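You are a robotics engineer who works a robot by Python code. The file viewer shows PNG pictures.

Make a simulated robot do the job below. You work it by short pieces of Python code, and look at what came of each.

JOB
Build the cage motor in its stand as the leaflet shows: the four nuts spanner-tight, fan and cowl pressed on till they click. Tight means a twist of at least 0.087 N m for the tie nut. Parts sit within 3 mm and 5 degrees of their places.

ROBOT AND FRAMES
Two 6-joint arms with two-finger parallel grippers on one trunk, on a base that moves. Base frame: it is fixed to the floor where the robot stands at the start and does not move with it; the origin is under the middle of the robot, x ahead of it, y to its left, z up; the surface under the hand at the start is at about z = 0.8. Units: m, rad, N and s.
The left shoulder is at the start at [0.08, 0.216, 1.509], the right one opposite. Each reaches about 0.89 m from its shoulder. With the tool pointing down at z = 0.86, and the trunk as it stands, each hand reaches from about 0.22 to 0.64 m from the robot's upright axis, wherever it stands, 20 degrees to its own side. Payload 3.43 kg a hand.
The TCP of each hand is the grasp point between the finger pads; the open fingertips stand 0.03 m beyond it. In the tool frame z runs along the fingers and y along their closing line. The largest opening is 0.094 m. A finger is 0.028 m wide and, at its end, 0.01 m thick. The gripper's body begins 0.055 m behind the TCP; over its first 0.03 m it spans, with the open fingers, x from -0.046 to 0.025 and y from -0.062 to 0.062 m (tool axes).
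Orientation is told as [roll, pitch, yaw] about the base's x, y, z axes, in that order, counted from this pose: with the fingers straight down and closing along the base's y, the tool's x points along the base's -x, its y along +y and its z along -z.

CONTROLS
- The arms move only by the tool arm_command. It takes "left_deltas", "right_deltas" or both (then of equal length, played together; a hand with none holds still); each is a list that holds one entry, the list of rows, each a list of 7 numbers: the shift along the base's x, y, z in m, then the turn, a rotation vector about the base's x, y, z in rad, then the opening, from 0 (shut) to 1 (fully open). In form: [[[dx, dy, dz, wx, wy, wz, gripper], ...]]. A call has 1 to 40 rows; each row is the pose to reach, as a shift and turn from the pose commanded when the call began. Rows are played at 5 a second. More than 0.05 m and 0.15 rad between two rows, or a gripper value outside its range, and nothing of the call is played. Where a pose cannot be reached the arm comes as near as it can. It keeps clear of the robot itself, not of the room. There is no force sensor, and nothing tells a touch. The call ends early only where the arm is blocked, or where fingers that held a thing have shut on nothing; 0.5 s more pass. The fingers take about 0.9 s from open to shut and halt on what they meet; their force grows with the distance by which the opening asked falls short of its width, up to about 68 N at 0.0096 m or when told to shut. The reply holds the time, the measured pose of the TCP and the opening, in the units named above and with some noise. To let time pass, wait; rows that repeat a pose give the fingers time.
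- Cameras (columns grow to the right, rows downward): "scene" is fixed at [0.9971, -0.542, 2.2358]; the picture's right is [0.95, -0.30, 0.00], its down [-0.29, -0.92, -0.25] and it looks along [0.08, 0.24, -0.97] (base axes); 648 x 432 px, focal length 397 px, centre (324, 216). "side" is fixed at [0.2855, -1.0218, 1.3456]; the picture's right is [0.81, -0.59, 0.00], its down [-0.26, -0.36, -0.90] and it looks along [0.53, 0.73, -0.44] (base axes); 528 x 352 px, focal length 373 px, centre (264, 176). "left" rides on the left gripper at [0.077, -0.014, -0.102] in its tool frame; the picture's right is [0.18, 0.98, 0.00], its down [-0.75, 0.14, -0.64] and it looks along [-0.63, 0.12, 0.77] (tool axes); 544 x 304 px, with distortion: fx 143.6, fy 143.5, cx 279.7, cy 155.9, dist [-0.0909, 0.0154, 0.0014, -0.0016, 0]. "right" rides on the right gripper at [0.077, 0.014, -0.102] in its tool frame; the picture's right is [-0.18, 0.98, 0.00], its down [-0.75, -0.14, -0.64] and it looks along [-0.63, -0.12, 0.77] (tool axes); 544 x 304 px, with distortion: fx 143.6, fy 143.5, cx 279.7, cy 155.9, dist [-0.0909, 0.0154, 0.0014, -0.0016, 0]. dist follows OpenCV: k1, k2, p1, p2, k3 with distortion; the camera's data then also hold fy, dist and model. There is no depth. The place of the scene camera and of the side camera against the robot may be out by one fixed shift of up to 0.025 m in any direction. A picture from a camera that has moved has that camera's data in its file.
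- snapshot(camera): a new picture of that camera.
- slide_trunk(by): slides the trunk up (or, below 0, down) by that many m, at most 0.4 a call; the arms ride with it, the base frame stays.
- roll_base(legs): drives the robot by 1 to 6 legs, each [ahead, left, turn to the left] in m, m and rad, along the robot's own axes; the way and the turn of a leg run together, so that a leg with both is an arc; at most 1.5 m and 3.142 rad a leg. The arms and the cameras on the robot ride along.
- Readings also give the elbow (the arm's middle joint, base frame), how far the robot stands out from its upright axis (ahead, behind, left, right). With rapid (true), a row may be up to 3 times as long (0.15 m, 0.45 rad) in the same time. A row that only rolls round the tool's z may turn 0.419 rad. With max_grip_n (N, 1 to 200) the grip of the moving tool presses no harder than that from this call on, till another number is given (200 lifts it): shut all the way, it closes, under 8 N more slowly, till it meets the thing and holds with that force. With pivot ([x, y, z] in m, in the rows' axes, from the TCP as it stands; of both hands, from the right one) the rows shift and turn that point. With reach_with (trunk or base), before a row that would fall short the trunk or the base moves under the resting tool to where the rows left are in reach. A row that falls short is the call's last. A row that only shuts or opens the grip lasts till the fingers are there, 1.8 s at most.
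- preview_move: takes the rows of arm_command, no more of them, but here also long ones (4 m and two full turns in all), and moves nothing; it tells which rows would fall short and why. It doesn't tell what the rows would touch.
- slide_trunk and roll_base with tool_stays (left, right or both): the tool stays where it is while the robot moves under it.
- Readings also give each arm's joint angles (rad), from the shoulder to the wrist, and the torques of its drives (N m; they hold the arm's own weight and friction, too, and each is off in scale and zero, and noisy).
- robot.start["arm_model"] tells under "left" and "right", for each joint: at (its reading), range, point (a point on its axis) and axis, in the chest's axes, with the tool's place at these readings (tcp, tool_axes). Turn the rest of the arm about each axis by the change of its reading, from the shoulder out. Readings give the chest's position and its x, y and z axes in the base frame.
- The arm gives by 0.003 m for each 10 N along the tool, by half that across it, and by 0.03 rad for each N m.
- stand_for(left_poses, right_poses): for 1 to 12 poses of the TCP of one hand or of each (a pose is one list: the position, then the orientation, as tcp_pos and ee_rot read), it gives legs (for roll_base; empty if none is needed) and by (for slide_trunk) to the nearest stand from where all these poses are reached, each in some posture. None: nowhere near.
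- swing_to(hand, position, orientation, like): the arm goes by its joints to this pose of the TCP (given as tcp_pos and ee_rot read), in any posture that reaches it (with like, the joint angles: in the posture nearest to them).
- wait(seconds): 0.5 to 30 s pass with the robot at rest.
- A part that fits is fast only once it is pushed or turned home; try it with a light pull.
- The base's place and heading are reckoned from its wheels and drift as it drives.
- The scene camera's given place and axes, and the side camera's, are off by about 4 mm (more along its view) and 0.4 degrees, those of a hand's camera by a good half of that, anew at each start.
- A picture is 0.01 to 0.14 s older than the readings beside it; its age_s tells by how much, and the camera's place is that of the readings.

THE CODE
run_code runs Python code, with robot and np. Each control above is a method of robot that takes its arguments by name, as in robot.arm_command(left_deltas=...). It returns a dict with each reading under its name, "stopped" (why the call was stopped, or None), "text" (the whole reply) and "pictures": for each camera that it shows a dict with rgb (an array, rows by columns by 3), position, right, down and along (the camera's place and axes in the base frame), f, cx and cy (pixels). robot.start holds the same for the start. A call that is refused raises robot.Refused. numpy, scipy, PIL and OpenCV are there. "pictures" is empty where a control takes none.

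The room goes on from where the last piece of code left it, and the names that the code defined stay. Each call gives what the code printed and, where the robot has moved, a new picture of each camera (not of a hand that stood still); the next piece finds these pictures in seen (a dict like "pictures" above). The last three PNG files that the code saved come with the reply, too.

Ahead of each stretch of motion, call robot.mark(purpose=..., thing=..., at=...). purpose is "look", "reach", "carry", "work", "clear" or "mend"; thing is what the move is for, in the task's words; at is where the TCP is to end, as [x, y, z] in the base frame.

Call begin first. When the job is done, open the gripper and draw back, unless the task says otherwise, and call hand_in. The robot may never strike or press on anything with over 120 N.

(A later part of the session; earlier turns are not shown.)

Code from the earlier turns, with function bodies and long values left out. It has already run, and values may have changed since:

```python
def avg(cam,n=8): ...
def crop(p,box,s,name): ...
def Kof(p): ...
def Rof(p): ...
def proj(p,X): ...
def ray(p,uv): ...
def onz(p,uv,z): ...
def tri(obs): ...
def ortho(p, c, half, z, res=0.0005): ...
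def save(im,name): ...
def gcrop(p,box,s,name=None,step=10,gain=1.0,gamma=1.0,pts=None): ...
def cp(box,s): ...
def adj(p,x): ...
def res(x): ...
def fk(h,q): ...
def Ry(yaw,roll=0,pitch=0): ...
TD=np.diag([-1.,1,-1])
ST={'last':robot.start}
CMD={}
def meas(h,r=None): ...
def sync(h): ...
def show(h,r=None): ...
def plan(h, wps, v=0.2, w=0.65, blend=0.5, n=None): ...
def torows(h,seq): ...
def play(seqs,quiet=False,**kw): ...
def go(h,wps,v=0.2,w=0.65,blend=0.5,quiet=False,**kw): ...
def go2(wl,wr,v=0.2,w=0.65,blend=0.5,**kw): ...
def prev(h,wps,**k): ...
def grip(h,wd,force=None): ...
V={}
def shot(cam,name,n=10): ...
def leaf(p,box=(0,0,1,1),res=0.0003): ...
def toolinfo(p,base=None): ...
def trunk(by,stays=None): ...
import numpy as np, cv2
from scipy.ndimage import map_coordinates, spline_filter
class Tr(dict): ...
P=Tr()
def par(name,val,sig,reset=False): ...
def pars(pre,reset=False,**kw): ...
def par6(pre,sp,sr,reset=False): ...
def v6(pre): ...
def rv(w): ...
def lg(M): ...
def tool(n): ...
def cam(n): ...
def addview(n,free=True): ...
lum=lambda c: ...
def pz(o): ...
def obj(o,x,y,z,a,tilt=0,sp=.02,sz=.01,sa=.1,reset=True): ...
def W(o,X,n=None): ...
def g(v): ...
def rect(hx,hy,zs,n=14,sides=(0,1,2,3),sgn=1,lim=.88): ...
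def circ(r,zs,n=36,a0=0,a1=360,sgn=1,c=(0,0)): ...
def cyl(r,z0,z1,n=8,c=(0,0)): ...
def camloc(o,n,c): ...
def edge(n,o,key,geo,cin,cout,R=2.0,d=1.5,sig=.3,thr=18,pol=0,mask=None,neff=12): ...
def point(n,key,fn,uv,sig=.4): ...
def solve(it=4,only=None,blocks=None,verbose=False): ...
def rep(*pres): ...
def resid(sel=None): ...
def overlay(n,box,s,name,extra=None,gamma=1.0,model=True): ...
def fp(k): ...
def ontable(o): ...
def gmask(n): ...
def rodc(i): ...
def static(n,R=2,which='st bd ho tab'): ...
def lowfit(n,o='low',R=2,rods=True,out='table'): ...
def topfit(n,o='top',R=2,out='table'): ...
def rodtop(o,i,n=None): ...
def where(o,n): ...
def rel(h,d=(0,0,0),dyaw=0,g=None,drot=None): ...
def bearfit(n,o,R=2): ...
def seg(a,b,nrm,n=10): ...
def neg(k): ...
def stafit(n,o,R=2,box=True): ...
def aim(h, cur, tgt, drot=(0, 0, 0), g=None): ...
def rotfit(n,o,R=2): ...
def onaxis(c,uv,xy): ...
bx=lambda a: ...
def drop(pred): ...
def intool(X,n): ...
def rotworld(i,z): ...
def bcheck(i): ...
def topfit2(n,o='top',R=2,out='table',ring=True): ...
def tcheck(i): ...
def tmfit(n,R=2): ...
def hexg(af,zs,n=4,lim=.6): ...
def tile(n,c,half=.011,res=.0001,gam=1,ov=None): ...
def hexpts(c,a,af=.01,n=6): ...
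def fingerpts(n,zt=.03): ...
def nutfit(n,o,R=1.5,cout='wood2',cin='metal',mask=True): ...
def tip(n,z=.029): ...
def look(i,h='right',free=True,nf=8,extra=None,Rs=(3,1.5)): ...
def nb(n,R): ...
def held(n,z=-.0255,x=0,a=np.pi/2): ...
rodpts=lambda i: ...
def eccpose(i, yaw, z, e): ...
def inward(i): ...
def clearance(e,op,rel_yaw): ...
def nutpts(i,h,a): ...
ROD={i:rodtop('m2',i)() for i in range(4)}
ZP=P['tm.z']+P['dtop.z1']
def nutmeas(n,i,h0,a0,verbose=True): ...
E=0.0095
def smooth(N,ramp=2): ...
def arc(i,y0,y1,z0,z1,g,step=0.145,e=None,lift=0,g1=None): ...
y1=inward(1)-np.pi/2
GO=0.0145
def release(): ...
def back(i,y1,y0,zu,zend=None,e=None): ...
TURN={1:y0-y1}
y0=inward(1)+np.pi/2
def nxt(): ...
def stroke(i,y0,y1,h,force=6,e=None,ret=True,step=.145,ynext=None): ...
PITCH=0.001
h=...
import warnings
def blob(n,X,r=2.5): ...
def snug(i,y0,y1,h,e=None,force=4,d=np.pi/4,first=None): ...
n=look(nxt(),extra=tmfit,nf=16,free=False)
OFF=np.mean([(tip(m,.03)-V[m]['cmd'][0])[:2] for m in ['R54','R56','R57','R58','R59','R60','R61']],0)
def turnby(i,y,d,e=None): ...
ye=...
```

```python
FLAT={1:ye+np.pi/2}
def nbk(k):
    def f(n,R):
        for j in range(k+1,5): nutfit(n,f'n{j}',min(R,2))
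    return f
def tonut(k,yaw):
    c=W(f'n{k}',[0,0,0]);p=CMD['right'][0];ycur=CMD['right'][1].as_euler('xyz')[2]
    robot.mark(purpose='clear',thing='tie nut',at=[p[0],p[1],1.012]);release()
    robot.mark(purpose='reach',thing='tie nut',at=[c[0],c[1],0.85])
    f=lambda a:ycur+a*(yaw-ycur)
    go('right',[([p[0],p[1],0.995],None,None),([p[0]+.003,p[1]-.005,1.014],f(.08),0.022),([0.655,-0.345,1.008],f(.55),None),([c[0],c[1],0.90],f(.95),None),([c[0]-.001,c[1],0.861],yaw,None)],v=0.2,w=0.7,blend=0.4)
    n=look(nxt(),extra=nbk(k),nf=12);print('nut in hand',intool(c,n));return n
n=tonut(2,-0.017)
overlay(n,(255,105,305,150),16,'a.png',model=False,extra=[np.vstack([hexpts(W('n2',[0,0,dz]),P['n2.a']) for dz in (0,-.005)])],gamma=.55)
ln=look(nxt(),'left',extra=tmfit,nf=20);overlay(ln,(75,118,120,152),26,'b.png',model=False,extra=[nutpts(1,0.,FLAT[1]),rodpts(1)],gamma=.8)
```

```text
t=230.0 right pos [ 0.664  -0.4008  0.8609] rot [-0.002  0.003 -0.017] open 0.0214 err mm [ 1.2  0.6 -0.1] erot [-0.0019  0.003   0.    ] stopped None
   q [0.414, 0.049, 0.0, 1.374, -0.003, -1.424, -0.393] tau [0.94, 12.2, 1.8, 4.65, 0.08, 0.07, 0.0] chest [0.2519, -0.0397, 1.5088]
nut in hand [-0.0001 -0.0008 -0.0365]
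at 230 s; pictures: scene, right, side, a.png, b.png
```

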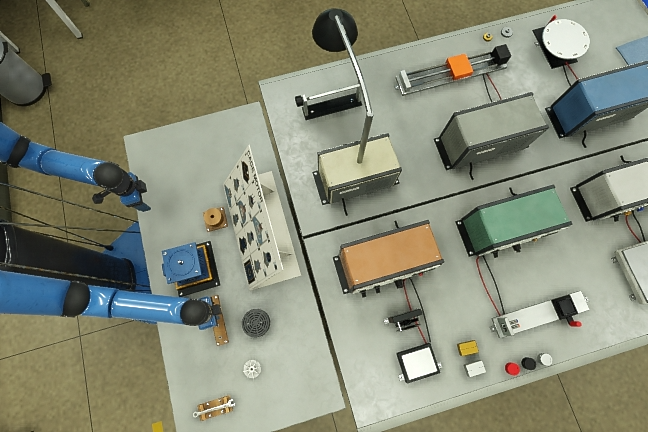

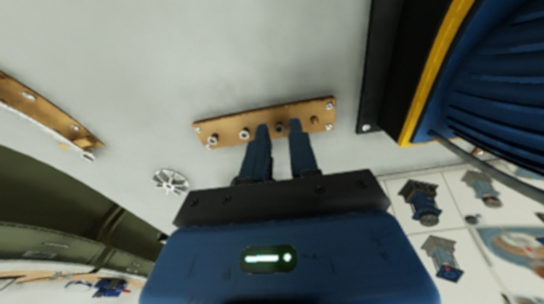

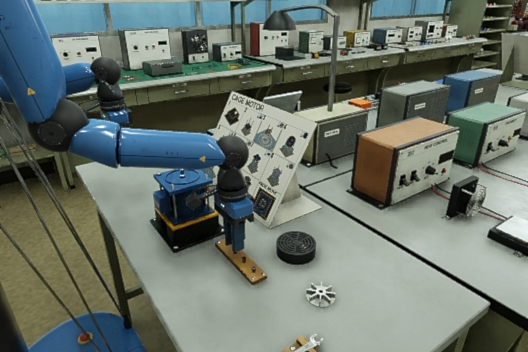

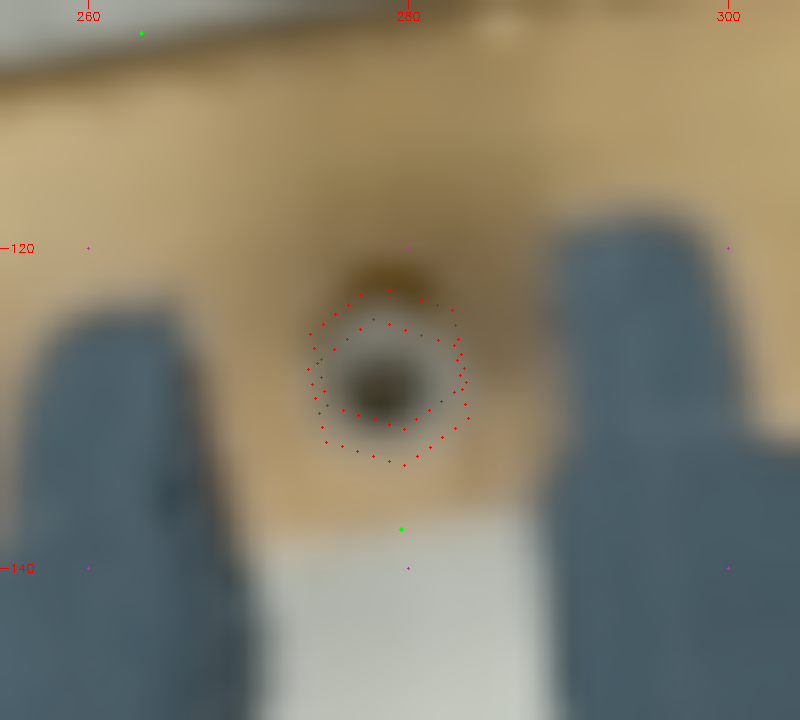

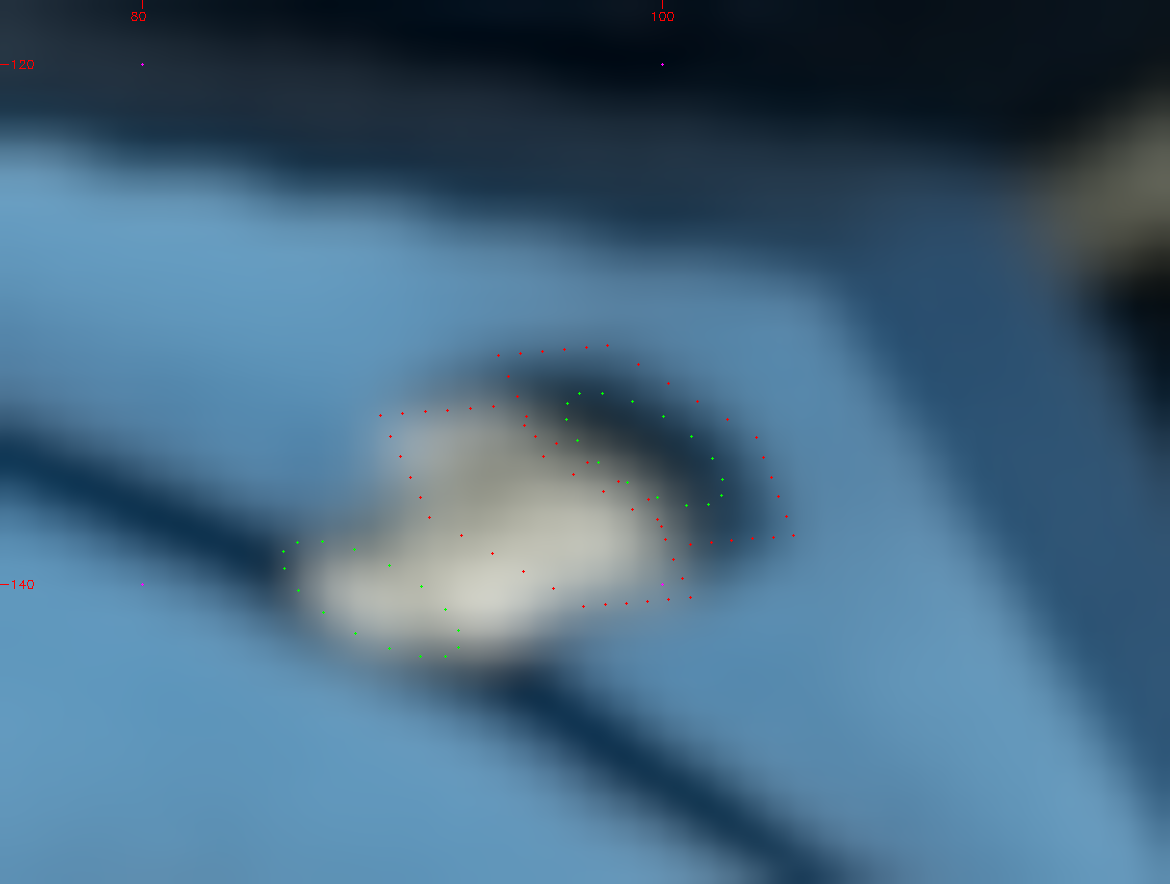

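```python
def picknut(k,n):
    c=W(f'n{k}',[0,0,0])
    go('right',[aim('right',tip(n,.03),c+[0,0,-.0027],g=0.018)],v=0.04,blend=.3,quiet=True)
    n=look(nxt(),extra=nbk(k),nf=8);d=intool(c,n);print('nut in hand',d)
    if abs(d[0])>.0005 or abs(d[2]+.0273)>.0006:
        go('right',[aim('right',tip(n,.03),c+[0,0,-.0027])],v=0.01,blend=.2,quiet=True)
    grip('right',0,10)
    n=look(nxt(),extra=nbk(k),nf=8);d=intool(c,n);print('gripped',d)
    assert 0.0085<ST['last']['right_opening']<0.0105
    return d
def torod(i,ys,d):
    r=ROD[i];y=CMD['right'][1].as_euler('xyz')[2];f=lambda a:y+a*(ys-y)
    robot.mark(purpose='carry',thing='tie nut',at=[r[0],r[1],0.986])
    go('right',[rel('right',(0,0,.025)),([0.665,-0.36,0.99],f(.55),None),([r[0],r[1]-.012,1.016],f(.98),None),([r[0]-.0012,r[1]+.0003,0.999],ys,None)],v=0.17,w=.7,blend=0.4)
    n=look(nxt(),extra=tmfit,nf=12);cur=tip(n,-d[2]+.005);print('nut-rod mm',(cur-r)*1e3,'other rods',[(j,np.round((onz(cam(n),blob(n,ROD[j]),ROD[j][2])-ROD[j])[:2]*1e3,1)) for j in range(4) if j!=i and blob(n,ROD[j]) is not None])
    overlay(n,(255,105,305,150),16,'a.png',model=False,extra=[held(n,d[2]),rodpts(i)],gamma=.55)
    return n,cur
d=picknut(2,n)
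n,cur=torod(3,np.radians(166),d)
```

```text
nut in hand [ 0.0007  0.0011 -0.0271]
t=233.3 right pos [ 0.6641 -0.4019  0.8523] rot [-0.002  0.002 -0.017] open 0.0091 err mm [ 0.7 -0.7  0.3] erot [-0.002  0.002  0.   ] stopped None
   q [0.417, 0.054, 0.0, 1.34, -0.003, -1.396, -0.394] tau [0.87, 10.7, 1.71, 4.27, 0.11, -0.14, -0.08] chest [0.2517, -0.0395, 1.5088]
gripped [ 0.0009  0.     -0.0281]
t=238.6 right pos [ 0.669  -0.2656  0.998 ] rot [ 0.001 -0.003  2.893] open 0.0091 err mm [-0.4 -0.3 -1. ] erot [-0.0002  0.0032 -0.0042] stopped None
   q [0.035, -0.037, 0.0, 1.908, 0.0, -1.874, -2.923] tau [0.76, 10.05, 2.1, 5.2, 0.25, 0.09, -0.04] chest [0.2519, -0.0397, 1.5088]
nut-rod mm [-0.9953  0.0464  4.9769] other rods [(0, array([0.8, 5.4])), (1, array([-16.3,   8.5])), (2, array([-4.6,  3. ]))]
at 239 s; pictures: scene, right, side, a.png
```

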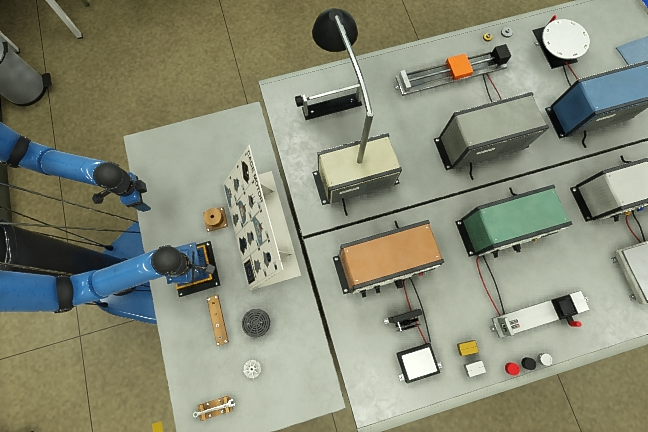

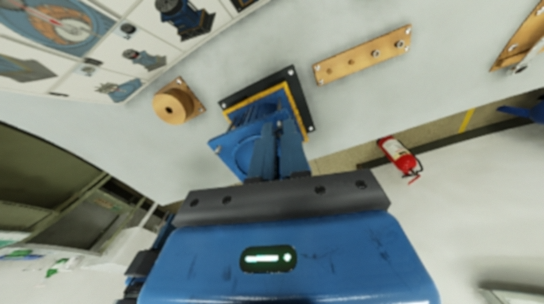

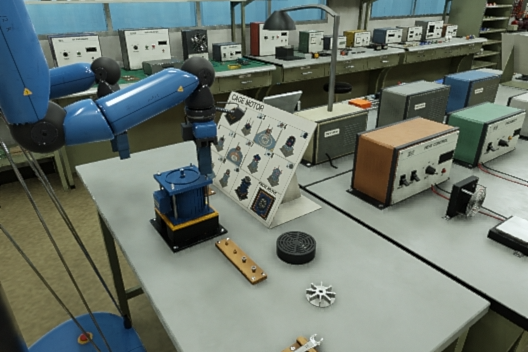

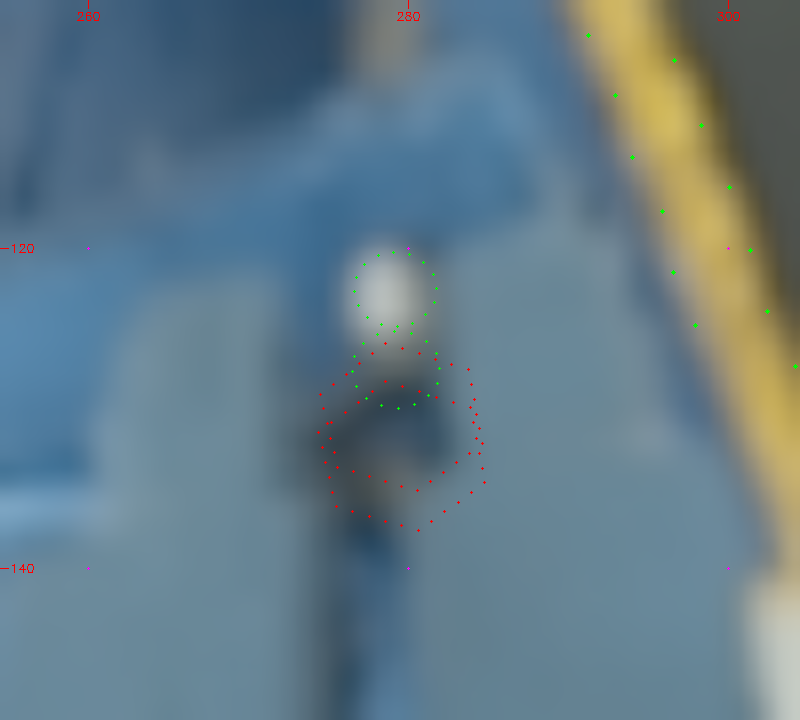

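```python
def nutpos(n,d):
    t,M=tool(n);return t+(M@TD)@np.array([d[0],0,d[2]-.005])
def slideon(i,n,d):
    global OFF
    r=ROD[i];cur=nutpos(n,d)
    go('right',[aim('right',cur,r+[0,0,.0015])],v=0.015,blend=.2,quiet=True)
    n=look(nxt(),extra=tmfit,nf=8);cur=nutpos(n,d);print('nut-rod mm',(cur-r)*1e3)
    OFF=(tip(n,.03)-CMD['right'][0])[:2]
    go('right',[aim('right',cur,r+[0,0,.0005]),aim('right',cur,np.r_[r[:2],ZP+.0038])],v=0.012,blend=.3)
    n=look(nxt(),extra=tmfit,nf=8,free=False);cur=nutpos(n,d);print('nut-rod mm',(cur-r)*1e3,'gap',cur[2]-ZP,'tips',tip(n,.03)[2],'OFF',OFF)
    overlay(n,(255,105,305,150),16,'a.png',model=False,extra=[held(n,d[2],d[0]),rodpts(i)],gamma=.55);return n
d[0]=0.0008
n=slideon(3,n,d)
shot('side','Dx',16);overlay('Dx',(185,155,225,195),20,'b.png',extra=[held(n,d[2],d[0]),rodpts(3)],gamma=.6)
```

```text
nut-rod mm [ 0.0959 -0.2465  0.9934]
t=240.6 right pos [ 0.6715 -0.2661  0.9865] rot [ 0.001 -0.003  2.891] open 0.0091 err mm [ 0.4 -0.8  0.2] erot [-0.0002  0.0032 -0.0062] stopped None
   q [0.035, -0.035, 0.0, 1.868, 0.0, -1.836, -2.923] tau [0.85, 9.68, 1.77, 3.85, 0.33, 0.31, -0.12] chest [0.2515, -0.0398, 1.5088]
nut-rod mm [ 0.1883  0.0892 -6.9769] gap 0.005039486511822622 tips 0.9573999803736155 OFF [ 0.0003 -0.0005]
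at 241 s; pictures: scene, right, side, a.png, b.png
```

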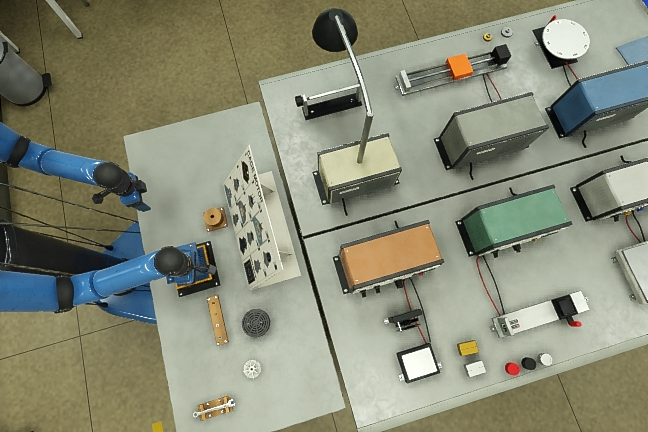

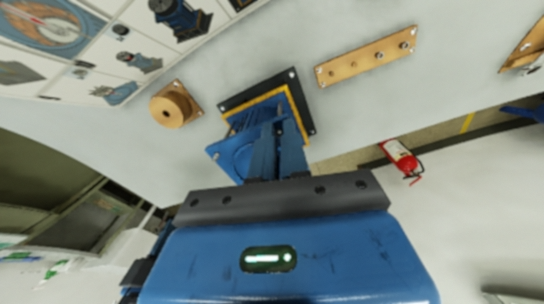

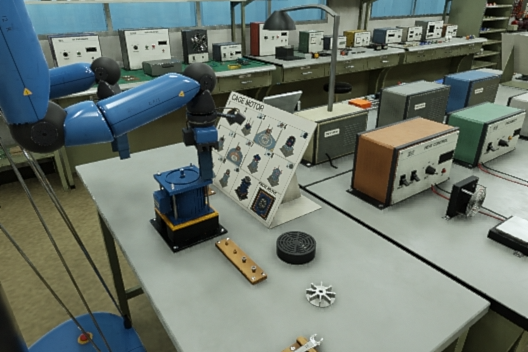

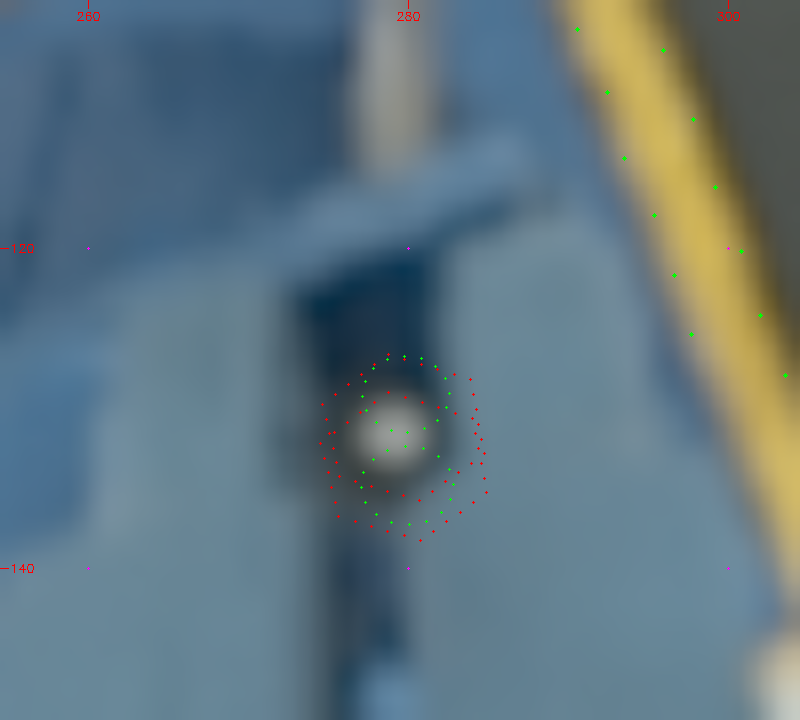

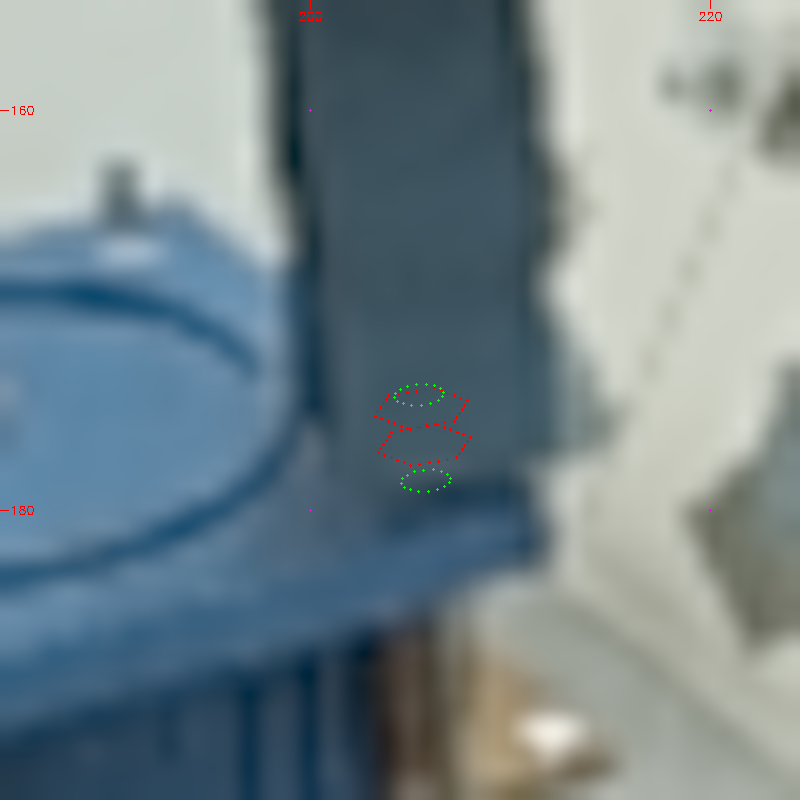

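```python
rad=np.radians
def status(i,tag=''):
    r=ST['last'];p,R=meas('right')
    print(f"{tag} t={r['t']} rod {i} deg {np.degrees(TURN[i]):.0f} open {r['right_opening']} z {p[2]} err",np.round((p-CMD['right'][0])*1e3,1),'tau',r['right_joint torques'],r['stopped'])
def firstturn(i,ya,yb,e):
    z=CMD['right'][0][2]
    robot.mark(purpose='work',thing='tie nut',at=list(eccpose(i,yb,z,e)))
    play({'right':arc(i,ya,yb,z,z-.0004,0,step=.25,e=e)},quiet=True,rapid=True);TURN[i]=ya-yb;status(i,'turned')
    n=look(nxt(),extra=tmfit,nf=8,free=False);z1=tip(n,.03)[2]
    go('right',[rel('right',(0,0,.0025))],v=.01,blend=.2,quiet=True);status(i,'pulled')
    n=look(nxt(),extra=tmfit,nf=8,free=False);z2=tip(n,.03)[2];print('tips',z1,z2)
    return z2-z1<.0012
ok=firstturn(3,rad(166),rad(-134),d[0]);print(ok)
```

```text
turned t=245.9 rod 3 deg 300 open 0.0091 z 0.9866 err [ 0.7 -0.5  0.7] tau [-1.21, 8.71, 1.76, 4.21, 1.23, -0.44, -0.03] None
pulled t=246.5 rod 3 deg 300 open 0.0091 z 0.9866 err [ 0.7 -0.5 -1.8] tau [-0.49, 9.57, 1.79, 5.71, 1.18, -0.48, -0.08] None
tips 0.9561602450254167 0.956199526559433
True
at 247 s; pictures: scene, right, side
```

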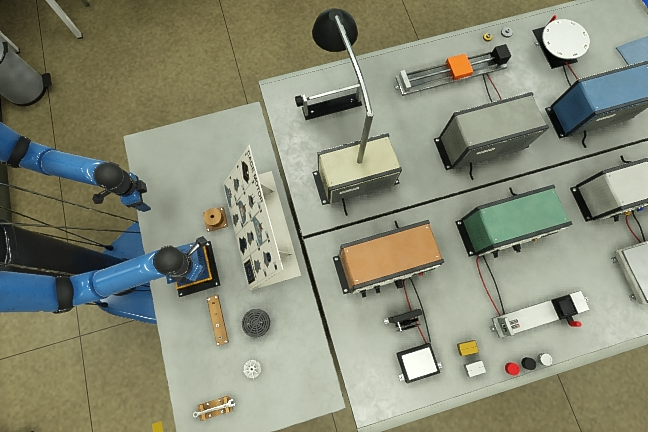

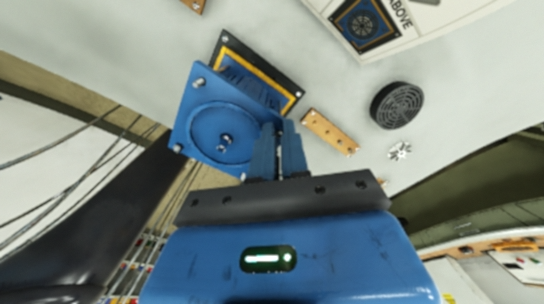

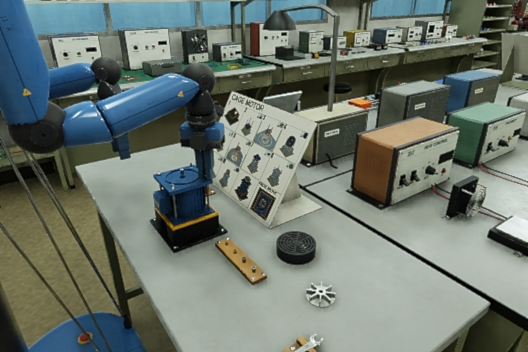

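```python
def updoff(n,w=.5):
    global OFF
    o=tip(n,.03)+[0,0,.03]-V[n]['cmd'][0];OFF=(1-w)*OFF+w*o[:2];print('   off',np.round(o*1e3,1));return o
def backc(i,y1,y0,e1=0.,zu=0.9885):
    # swing back above the ring, shifting to eccentricity e1 on the way
    N=int(np.ceil(abs(y1-y0)/.38))+2;s=smooth(N);p0=CMD['right'][0];p1=eccpose(i,y0,zu,e1)
    seq=[(np.r_[eccpose(i,y1+(y0-y1)*a,0,e1*a)[:2],p0[2]+(zu-p0[2])*min(1,(k+1)/2)],Ry(y1+(y0-y1)*a),(0.018 if k<N-3 else GO)/0.094) for k,a in enumerate(s)]
    play({'right':seq},quiet=True,rapid=True)
def wide(i,ya,yb,yprev):
    play({'right':[(CMD['right'][0],CMD['right'][1],0.018/0.094)]},quiet=True)
    backc(i,yprev,ya)
    n=look(nxt(),extra=tmfit,nf=6);o=updoff(n);za=0.9858-.5*o[2];z=CMD['right'][0][2]
    play({'right':[(eccpose(i,ya,z+(za-z)*a,0),Ry(ya),GO/0.094) for a in (.6,1)]+[(eccpose(i,ya,za,0),Ry(ya),0.)]},quiet=True,max_grip_n=7);status(i,'grip')
    o0=ST['last']['right_opening']
    if not .0085<o0<.0103: return False
    play({'right':arc(i,ya,yb,za,za-.0006,0,step=.25,e=0)},quiet=True,rapid=True);TURN[i]+=ya-yb;status(i,'turned')
    return .0085<ST['last']['right_opening']<.0103
def rundown(i,yprev,yc,e,total=rad(1430)):
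    ys=yc+rad(95);ys-=(ys-yprev)%rad(60)
    play({'right':[(CMD['right'][0],CMD['right'][1],0.018/0.094)]},quiet=True)
    backc(i,yprev,ys,e,0.989);names=[]
    while True:
        n=look(nxt(),extra=tmfit,nf=8);updoff(n,.4);names.append(n)
        h=.0042-PITCH*TURN[i]/2/np.pi;rem=total-TURN[i];ye=yc-rad(90);last=rem<=ys-ye+rad(6)
        if last: ye=ys-rem
        o0,o1=stroke(i,ys,ye,h,force=5,e=e,ret=False,step=.19)
        FLAT[i]=ye+np.pi/2
        if last or o1>.0104 or o1<.0085: break
        ys=yc+rad(90);back(i,ye,ys,0.9895,e=e)
    save(np.hstack([tile(n,np.r_[ROD[i][:2],ZP+.006],.012,.00009,.6) for n in names]),'a.png')
ok=wide(3,rad(166),rad(-134),rad(-134))
if ok: rundown(3,rad(-134),rad(-45.9),-E)
```

```text
off [-0.2  0.3 -0. ]
grip t=252.2 rod 3 deg 300 open 0.009 z 0.9854 err [ 0.4  0.  -0.4] tau [0.93, 10.85, 1.84, 4.83, 0.09, -0.02, -0.13] None
turned t=257.5 rod 3 deg 600 open 0.009 z 0.9853 err [ 0.5 -0.9  0.1] tau [-0.65, 11.17, 1.95, 4.6, 0.79, 0.14, -0.07] None
   off [-0.2  0.1 -0.5]
t=267.6 rod 3 turns 2.17 open 0.0094 -> 0.0098 err [-0.2 -0.4 -1.1] eyaw 0.0029 tau [0.8, 11.04, 1.88, 4.8, 0.39, 0.36, -0.03] None
   off [-0.1 -0.2  0.1]
t=278.3 rod 3 turns 2.67 open 0.0091 -> 0.0093 err [ 0.2  0.2 -0.3] eyaw 0.0019 tau [1.0, 10.98, 2.01, 4.78, 0.5, 0.18, -0.05] None
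   off [ 0.1 -0.3 -0.8]
t=288.5 rod 3 turns 3.17 open 0.0093 -> 0.0092 err [ 0.4 -1.6 -0.8] eyaw -0.0001 tau [-0.73, 10.49, 1.94, 4.57, 0.95, 0.13, -0.07] None
   off [-0.1 -0.7 -0.9]
t=299.6 rod 3 turns 3.67 open 0.0091 -> 0.009 err [-0.6 -1.4 -0.4] eyaw 0.0009 tau [0.69, 9.58, 1.75, 5.03, 0.46, 0.2, -0.05] None
   off [-0.5 -0.4 -0.4]
t=308.1 rod 3 turns 3.97 open 0.0096 -> 0.0095 err [ 1.6 -0.7 -1.2] eyaw -0.001 tau [1.31, 11.12, 1.85, 4.73, 0.08, 0.07, -0.04] None
at 309 s; pictures: scene, right, side, a.png
```

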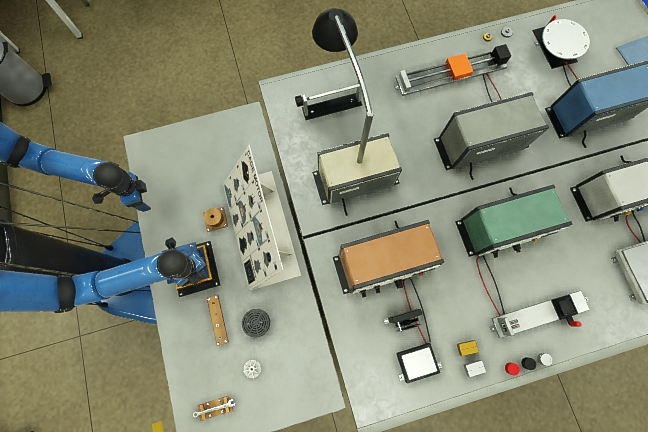

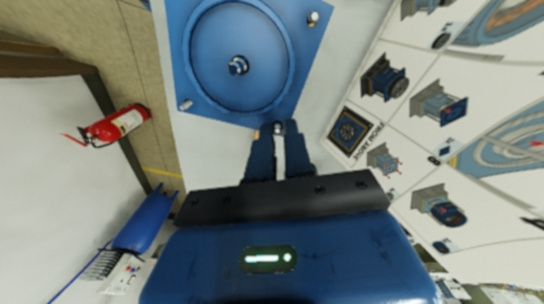

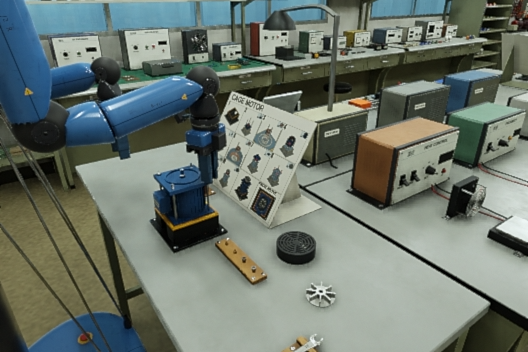

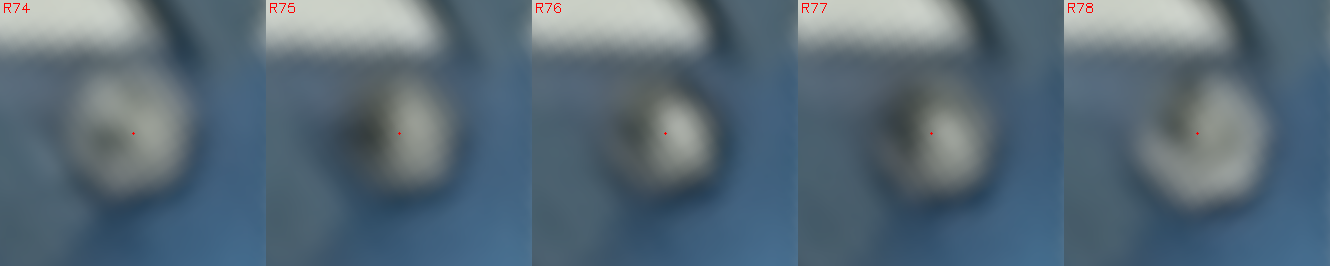

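```python
import inspect
src=inspect.getsource(tonut).replace(";release()","")
exec(src)
shot('scene','S11');shot('side','D11')
n=tonut(3,-0.017)
overlay(n,(230,90,330,170),8,'a.png',gamma=.6)
```

```text
t=311.8 right pos [ 0.6637 -0.4429  0.8615] rot [-0.002 -0.002 -0.015] open 0.0211 err mm [ 1.6 -0.9  0.5] erot [-0.002 -0.002  0.002] stopped None
   q [0.517, 0.098, 0.0, 1.316, 0.0, -1.412, -0.497] tau [1.2, 12.98, 1.74, 5.11, 0.22, 0.06, -0.12] chest [0.2503, -0.0407, 1.5084]
nut in hand [ 0.0002  0.0003 -0.0372]
at 312 s; pictures: scene, right, side, a.png
```

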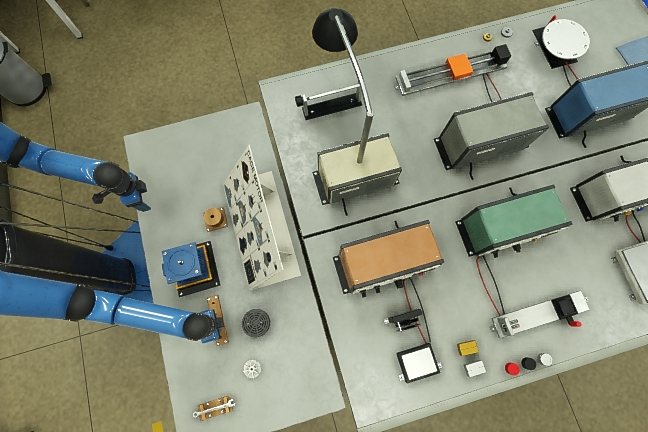

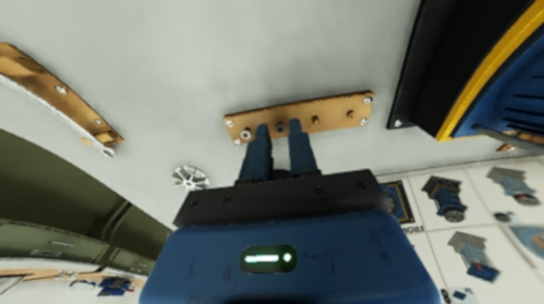

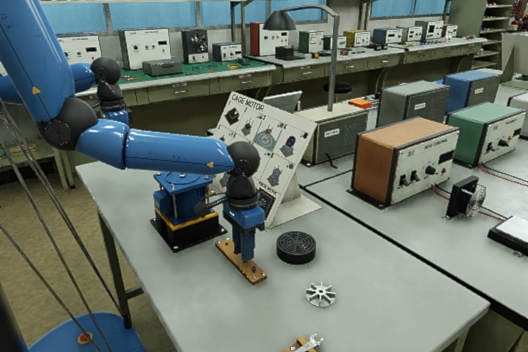

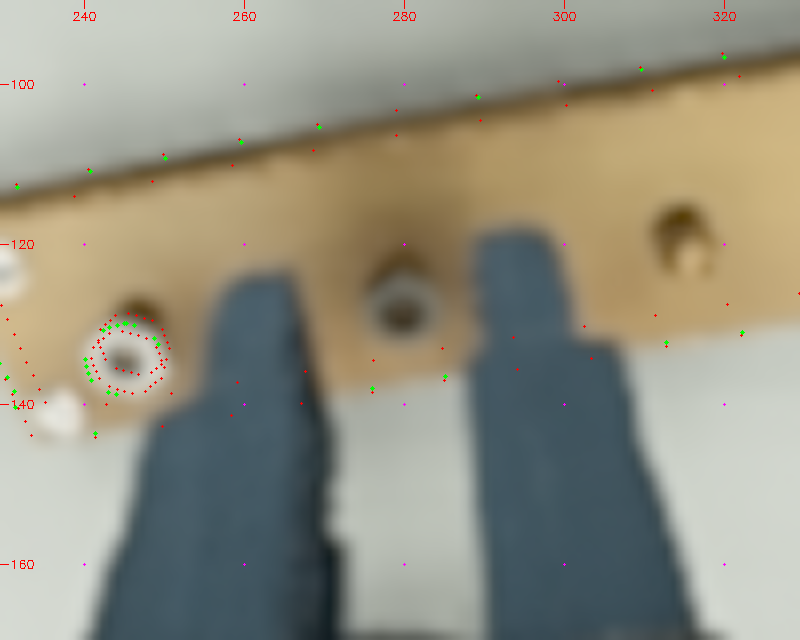

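```python
d=picknut(3,n)
n,cur=torod(0,rad(178),d)
```

```text
nut in hand [ 0.0007  0.0006 -0.0268]
t=314.4 right pos [ 0.6636 -0.4416  0.8524] rot [-0.002 -0.002 -0.017] open 0.0093 err mm [ 0.5 -0.5  0.8] erot [-0.002 -0.002 -0.   ] stopped None
   q [0.515, 0.106, 0.0, 1.276, 0.0, -1.381, -0.494] tau [0.68, 13.2, 2.04, 4.34, 0.17, -0.06, -0.09] chest [0.2501, -0.0407, 1.5084]
gripped [ 0.     -0.0003 -0.0281]
t=320.4 right pos [ 0.6709 -0.1773  0.998 ] rot [-0.005  0.003  3.102] open 0.0093 err mm [ 0.1  0.1 -1. ] erot [ 0.0049 -0.0032 -0.0047] stopped None
   q [-0.22, -0.012, 0.0, 1.88, 0.002, -1.864, -2.88] tau [1.32, 10.45, 1.67, 5.22, 0.27, 0.06, -0.13] chest [0.2504, -0.0411, 1.5084]
nut-rod mm [-0.6399  0.1481  3.8637] other rods [(1, array([-7.2,  1.6])), (2, array([8.1, 3.1])), (3, array([4.1, 2.1]))]
at 320 s; pictures: scene, right, side, a.png
```

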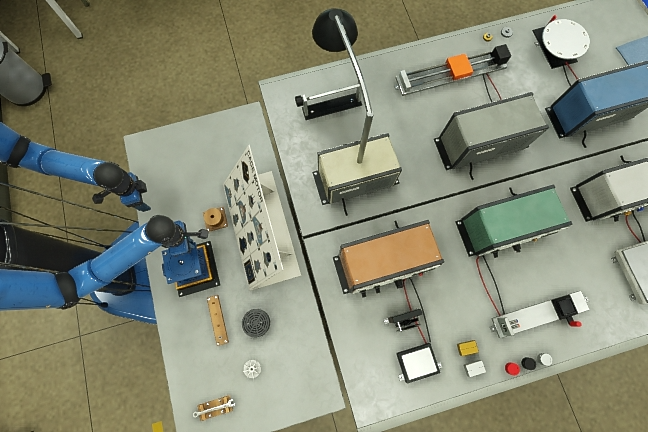

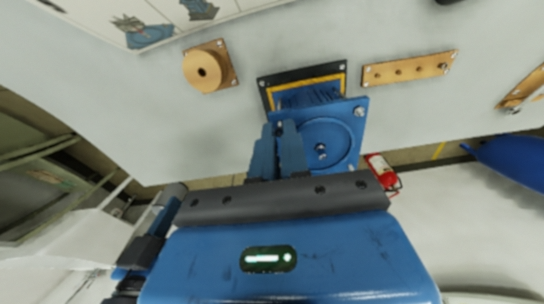

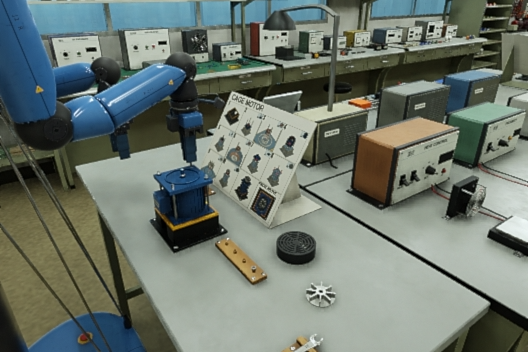

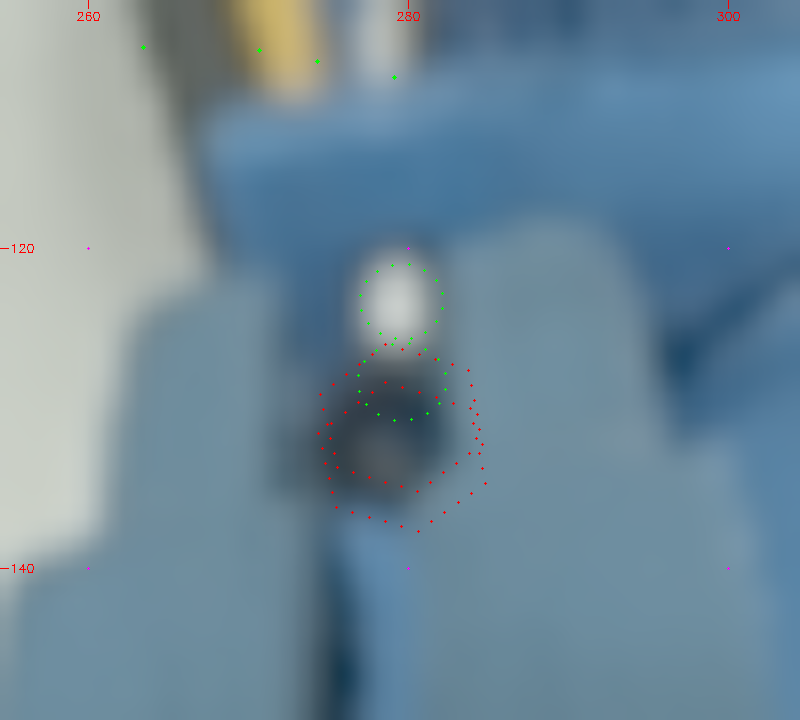

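```python
n=slideon(0,n,d)
```

```text
nut-rod mm [ 0.3023 -0.1485  1.9261]
t=322.5 right pos [ 0.6723 -0.178   0.9863] rot [-0.004  0.007  3.103] open 0.0093 err mm [ 1.1 -0.6 -0.2] erot [ 0.0037 -0.0071 -0.0037] stopped None
   q [-0.218, -0.017, 0.0, 1.848, 0.002, -1.826, -2.88] tau [-0.49, 8.56, 1.73, 4.34, 0.64, -0.25, -0.04] chest [0.2506, -0.0402, 1.5084]
nut-rod mm [ 0.0355  0.1655 -7.6194] gap 0.004396969503128956 tips 0.9566754870332177 OFF [ 0.0008 -0.0003]
at 323 s; pictures: scene, right, side, a.png
```

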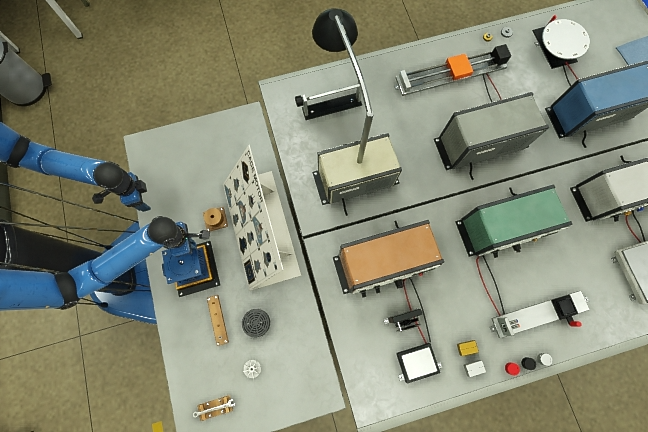

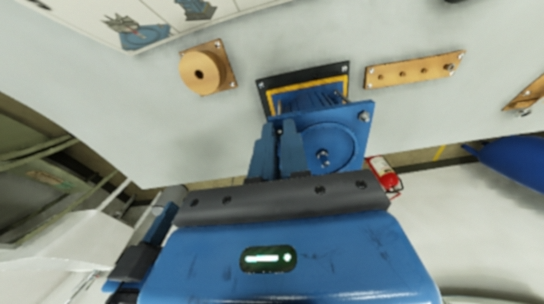

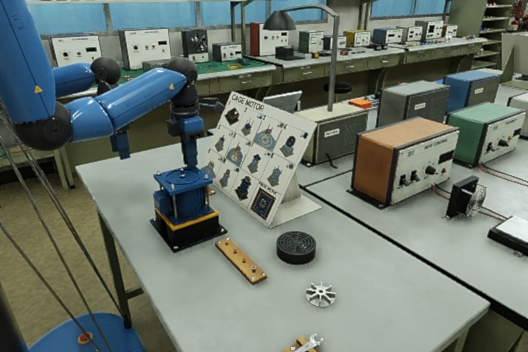

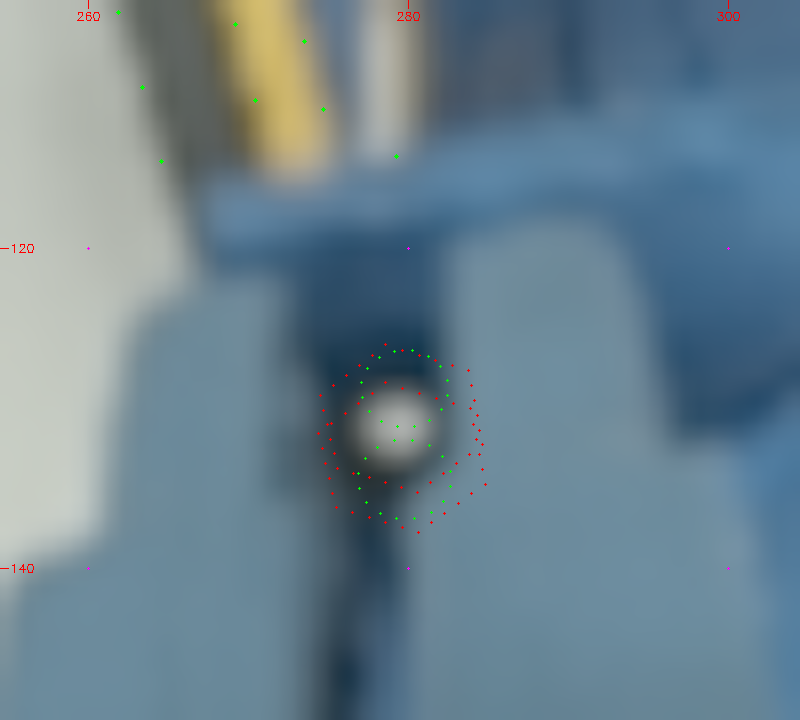

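```python
ok=firstturn(0,rad(178),rad(-122),d[0]);print(ok)
if ok:
    ok=wide(0,rad(178),rad(-122),rad(-122));print(ok)
```

```text
turned t=327.8 rod 0 deg 300 open 0.0093 z 0.9876 err [ 0.9 -0.2  1.5] tau [-0.07, 8.56, 1.99, 4.62, 0.52, -0.39, -0.09] None
pulled t=328.6 rod 0 deg 300 open 0.0093 z 0.9877 err [ 1.  -0.3 -0.9] tau [1.6, 13.38, 1.94, 6.31, 0.01, -0.3, -0.1] None
tips 0.9567434224107202 0.9568293791677555
True
   off [ 1.3  0.1 -0.6]
grip t=334.1 rod 0 deg 300 open 0.0094 z 0.9851 err [ 0.2 -0.5 -1. ] tau [1.13, 10.69, 1.99, 4.77, 0.11, -0.04, -0.07] None
turned t=339.5 rod 0 deg 600 open 0.0094 z 0.985 err [ 1.3 -1.3 -0.5] tau [0.05, 8.56, 2.07, 4.42, 0.47, -0.39, -0.07] None
True
at 339 s; pictures: scene, right, side
```

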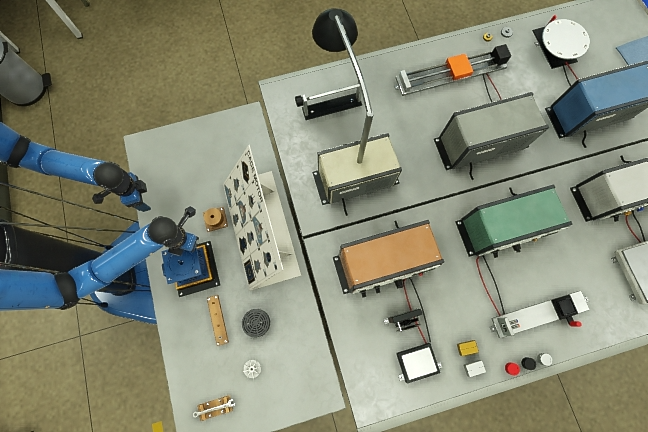

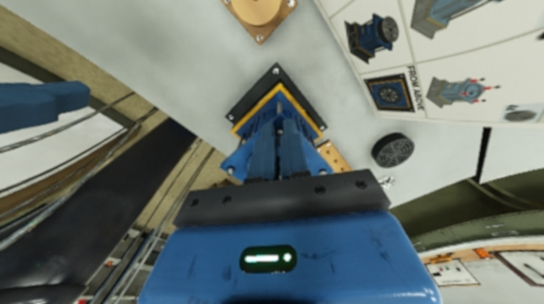

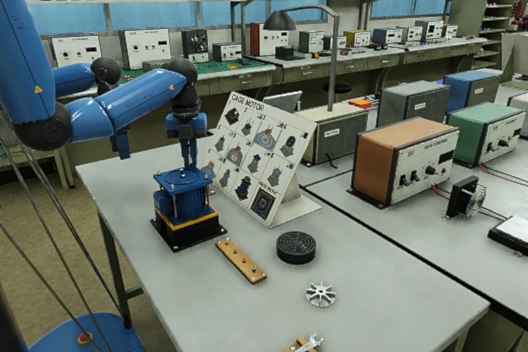

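```python
def rundown2(i,yprev,yc,e,total=rad(1430),force=5,flast=4):
    ys=yc+rad(95);ys-=(ys-yprev)%rad(60)
    play({'right':[(CMD['right'][0],CMD['right'][1],0.018/0.094)]},quiet=True)
    backc(i,yprev,ys,e,0.989);names=[]
    while True:
        n=look(nxt(),extra=tmfit,nf=8);updoff(n,.4);names.append(n)
        h=.0042-PITCH*TURN[i]/2/np.pi;rem=total-TURN[i];ye=yc-rad(90);last=rem<=ys-ye+rad(6)
        if last:
            ye=ys-rem;dz=PITCH*rem/2/np.pi;za=ZP+max(h,.001+dz)+.030;z=CMD['right'][0][2]
            play({'right':[(eccpose(i,ys,z+(za-z)*a,e),Ry(ys),GO/0.094) for a in (.3,.75,1)]+[(eccpose(i,ys,za,e),Ry(ys),0.)]},quiet=True,max_grip_n=flast);status(i,'grip')
            play({'right':arc(i,ys,ye,za,za-dz,0,e=e,step=.19)},quiet=True,rapid=True);TURN[i]+=rem;status(i,'turned');FLAT[i]=ye+np.pi/2
            break
        o0,o1=stroke(i,ys,ye,h,force=force,e=e,ret=False,step=.19)
        FLAT[i]=ye+np.pi/2
        if o1>.0104 or o1<.0085: break
        ys=yc+rad(90);back(i,ye,ys,0.9895,e=e)
    save(np.hstack([tile(n,np.r_[ROD[i][:2],ZP+.006],.012,.00009,.6) for n in names]),'a.png')
    return ye
def feel(i,y,ymin,e,step=rad(18)):
    o0=ST['last']['right_opening']
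    while y-step>=ymin-1e-6:
        z=CMD['right'][0][2]
        play({'right':[(eccpose(i,y-step*a,z,e),Ry(y-step*a),0.) for a in (1/3,2/3,1)]},quiet=True);y-=step;TURN[i]+=step;status(i,'feel')
        if ST['last']['right_opening']>o0+.00025: return y,True
        FLAT[i]=y+np.pi/2
    return y,False
ye=rundown2(0,rad(-122),rad(44.1),-E)
print(np.degrees(ye))
if abs(TURN[0]-rad(1430))<.01 and ST['last']['right_opening']<.0102:
    ye,snug=feel(0,ye,rad(44.1-96),-E);print(np.degrees(ye),snug)
```

```text
off [ 0.7 -0.4  0. ]
t=349.7 rod 0 turns 2.12 open 0.0092 -> 0.0092 err [ 1.6 -0.2 -1.1] eyaw -0.0029 tau [-0.49, 11.18, 1.98, 5.32, 0.54, -0.12, -0.04] None
   off [ 0.8  0.3 -0.2]
t=360.2 rod 0 turns 2.62 open 0.0094 -> 0.0099 err [ 1.4 -0.2 -2.5] eyaw 0.0051 tau [1.57, 9.13, 1.81, 4.37, -0.04, -0.53, -0.1] None
   off [ 0.6 -0.1 -0.5]
t=370.8 rod 0 turns 3.12 open 0.0094 -> 0.0094 err [ 1.9 -0.7 -0.4] eyaw -0.0019 tau [1.15, 8.72, 2.0, 4.43, 0.31, -0.41, -0.06] None
   off [ 1.5 -0.4 -0.6]
t=381.1 rod 0 turns 3.62 open 0.0093 -> 0.0093 err [ 1.6  0.  -0.6] eyaw 0.0001 tau [-0.57, 9.05, 1.85, 4.46, 0.66, -0.34, -0.07] None
   off [ 0.8 -0.5 -0.7]
grip t=387.2 rod 0 deg 1304 open 0.009 z 0.9799 err [ 0.2 -0.1 -0.7] tau [0.59, 10.15, 1.71, 4.98, 0.08, 0.09, -0.06] None
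turned t=390.3 rod 0 deg 1430 open 0.0089 z 0.9796 err [ 0.9 -1.2 -0.6] tau [0.63, 9.78, 1.85, 3.86, 0.65, -0.55, -0.01] None
7.9999999999994005
feel t=391.3 rod 0 deg 1448 open 0.0089 z 0.98 err [ 1.8 -0.9 -0.2] tau [-0.65, 9.72, 1.8, 4.2, 0.87, -0.36, 0.03] None
feel t=392.4 rod 0 deg 1466 open 0.009 z 0.9789 err [ 1.  -0.3 -1.3] tau [0.28, 9.68, 1.94, 4.35, 0.65, -0.42, 0.06] None
feel t=393.3 rod 0 deg 1484 open 0.009 z 0.9795 err [ 1.   0.  -0.7] tau [-0.13, 10.22, 2.15, 4.13, 0.91, -0.36, 0.13] None
-46.0000000000006 False
at 393 s; pictures: scene, right, side, a.png
```

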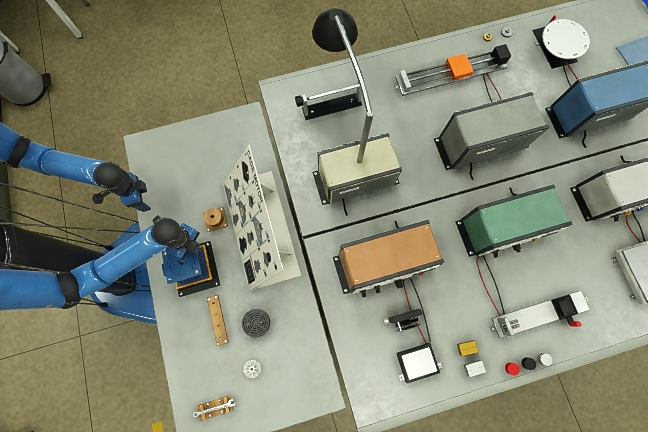

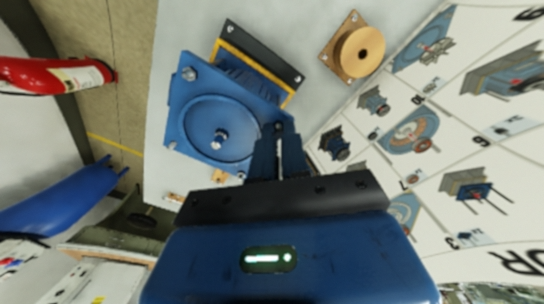

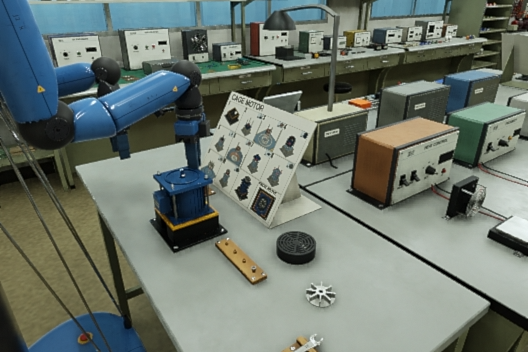

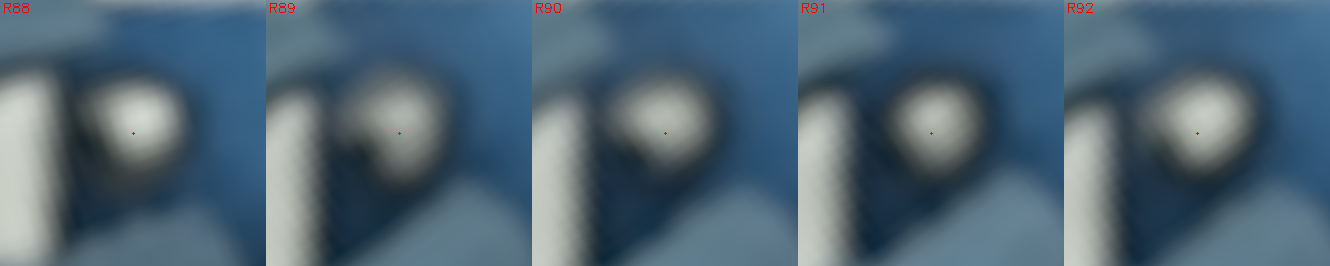

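```python
def tau(N=12,h='right'):
    T=[];O=[]
    for k in range(N):
        r=robot.snapshot(camera=h);T.append(r[h+'_joint torques']);O.append(r[h+'_opening'])
    T=np.array(T);print('tau',np.round(T.mean(0),3),'sd',np.round(T.std(0),3),'open',np.round(np.mean(O),5),'t',r['t']);return T.mean(0)
try:
    tau()
except Exception as e:
    print(e, robot.snapshot(camera='right').keys())
```

```text
'right_joint torques' dict_keys(['stopped', 'text', 'taken', 'pictures'])
at 393 s; pictures: none, as the robot has not moved
```

```python
r=robot.snapshot(camera='right');print(r['text'][:600],r['taken'])
def tau(N=6,h='right',quiet=False):
    T=[];O=[]
    for k in range(N):
        r=robot.wait(seconds=0.5);T.append(r[h+'_joint torques']);O.append(r[h+'_opening'])
    T=np.array(T)
    if not quiet: print('tau',np.round(T.mean(0),3),'sd',np.round(T.std(0),3),'open',np.round(np.mean(O),5),'t',r['t'])
    return T.mean(0)
r=robot.preview_move(right_deltas=[[[0,0,0,0,0,0,0]]]);print(r.keys(),r['text'][:500])
```

```text
taken 
dict_keys(['stopped', 'text', 'every row is in reach', 'pictures']) every row is in reach
at 393 s; pictures: scene, side
```

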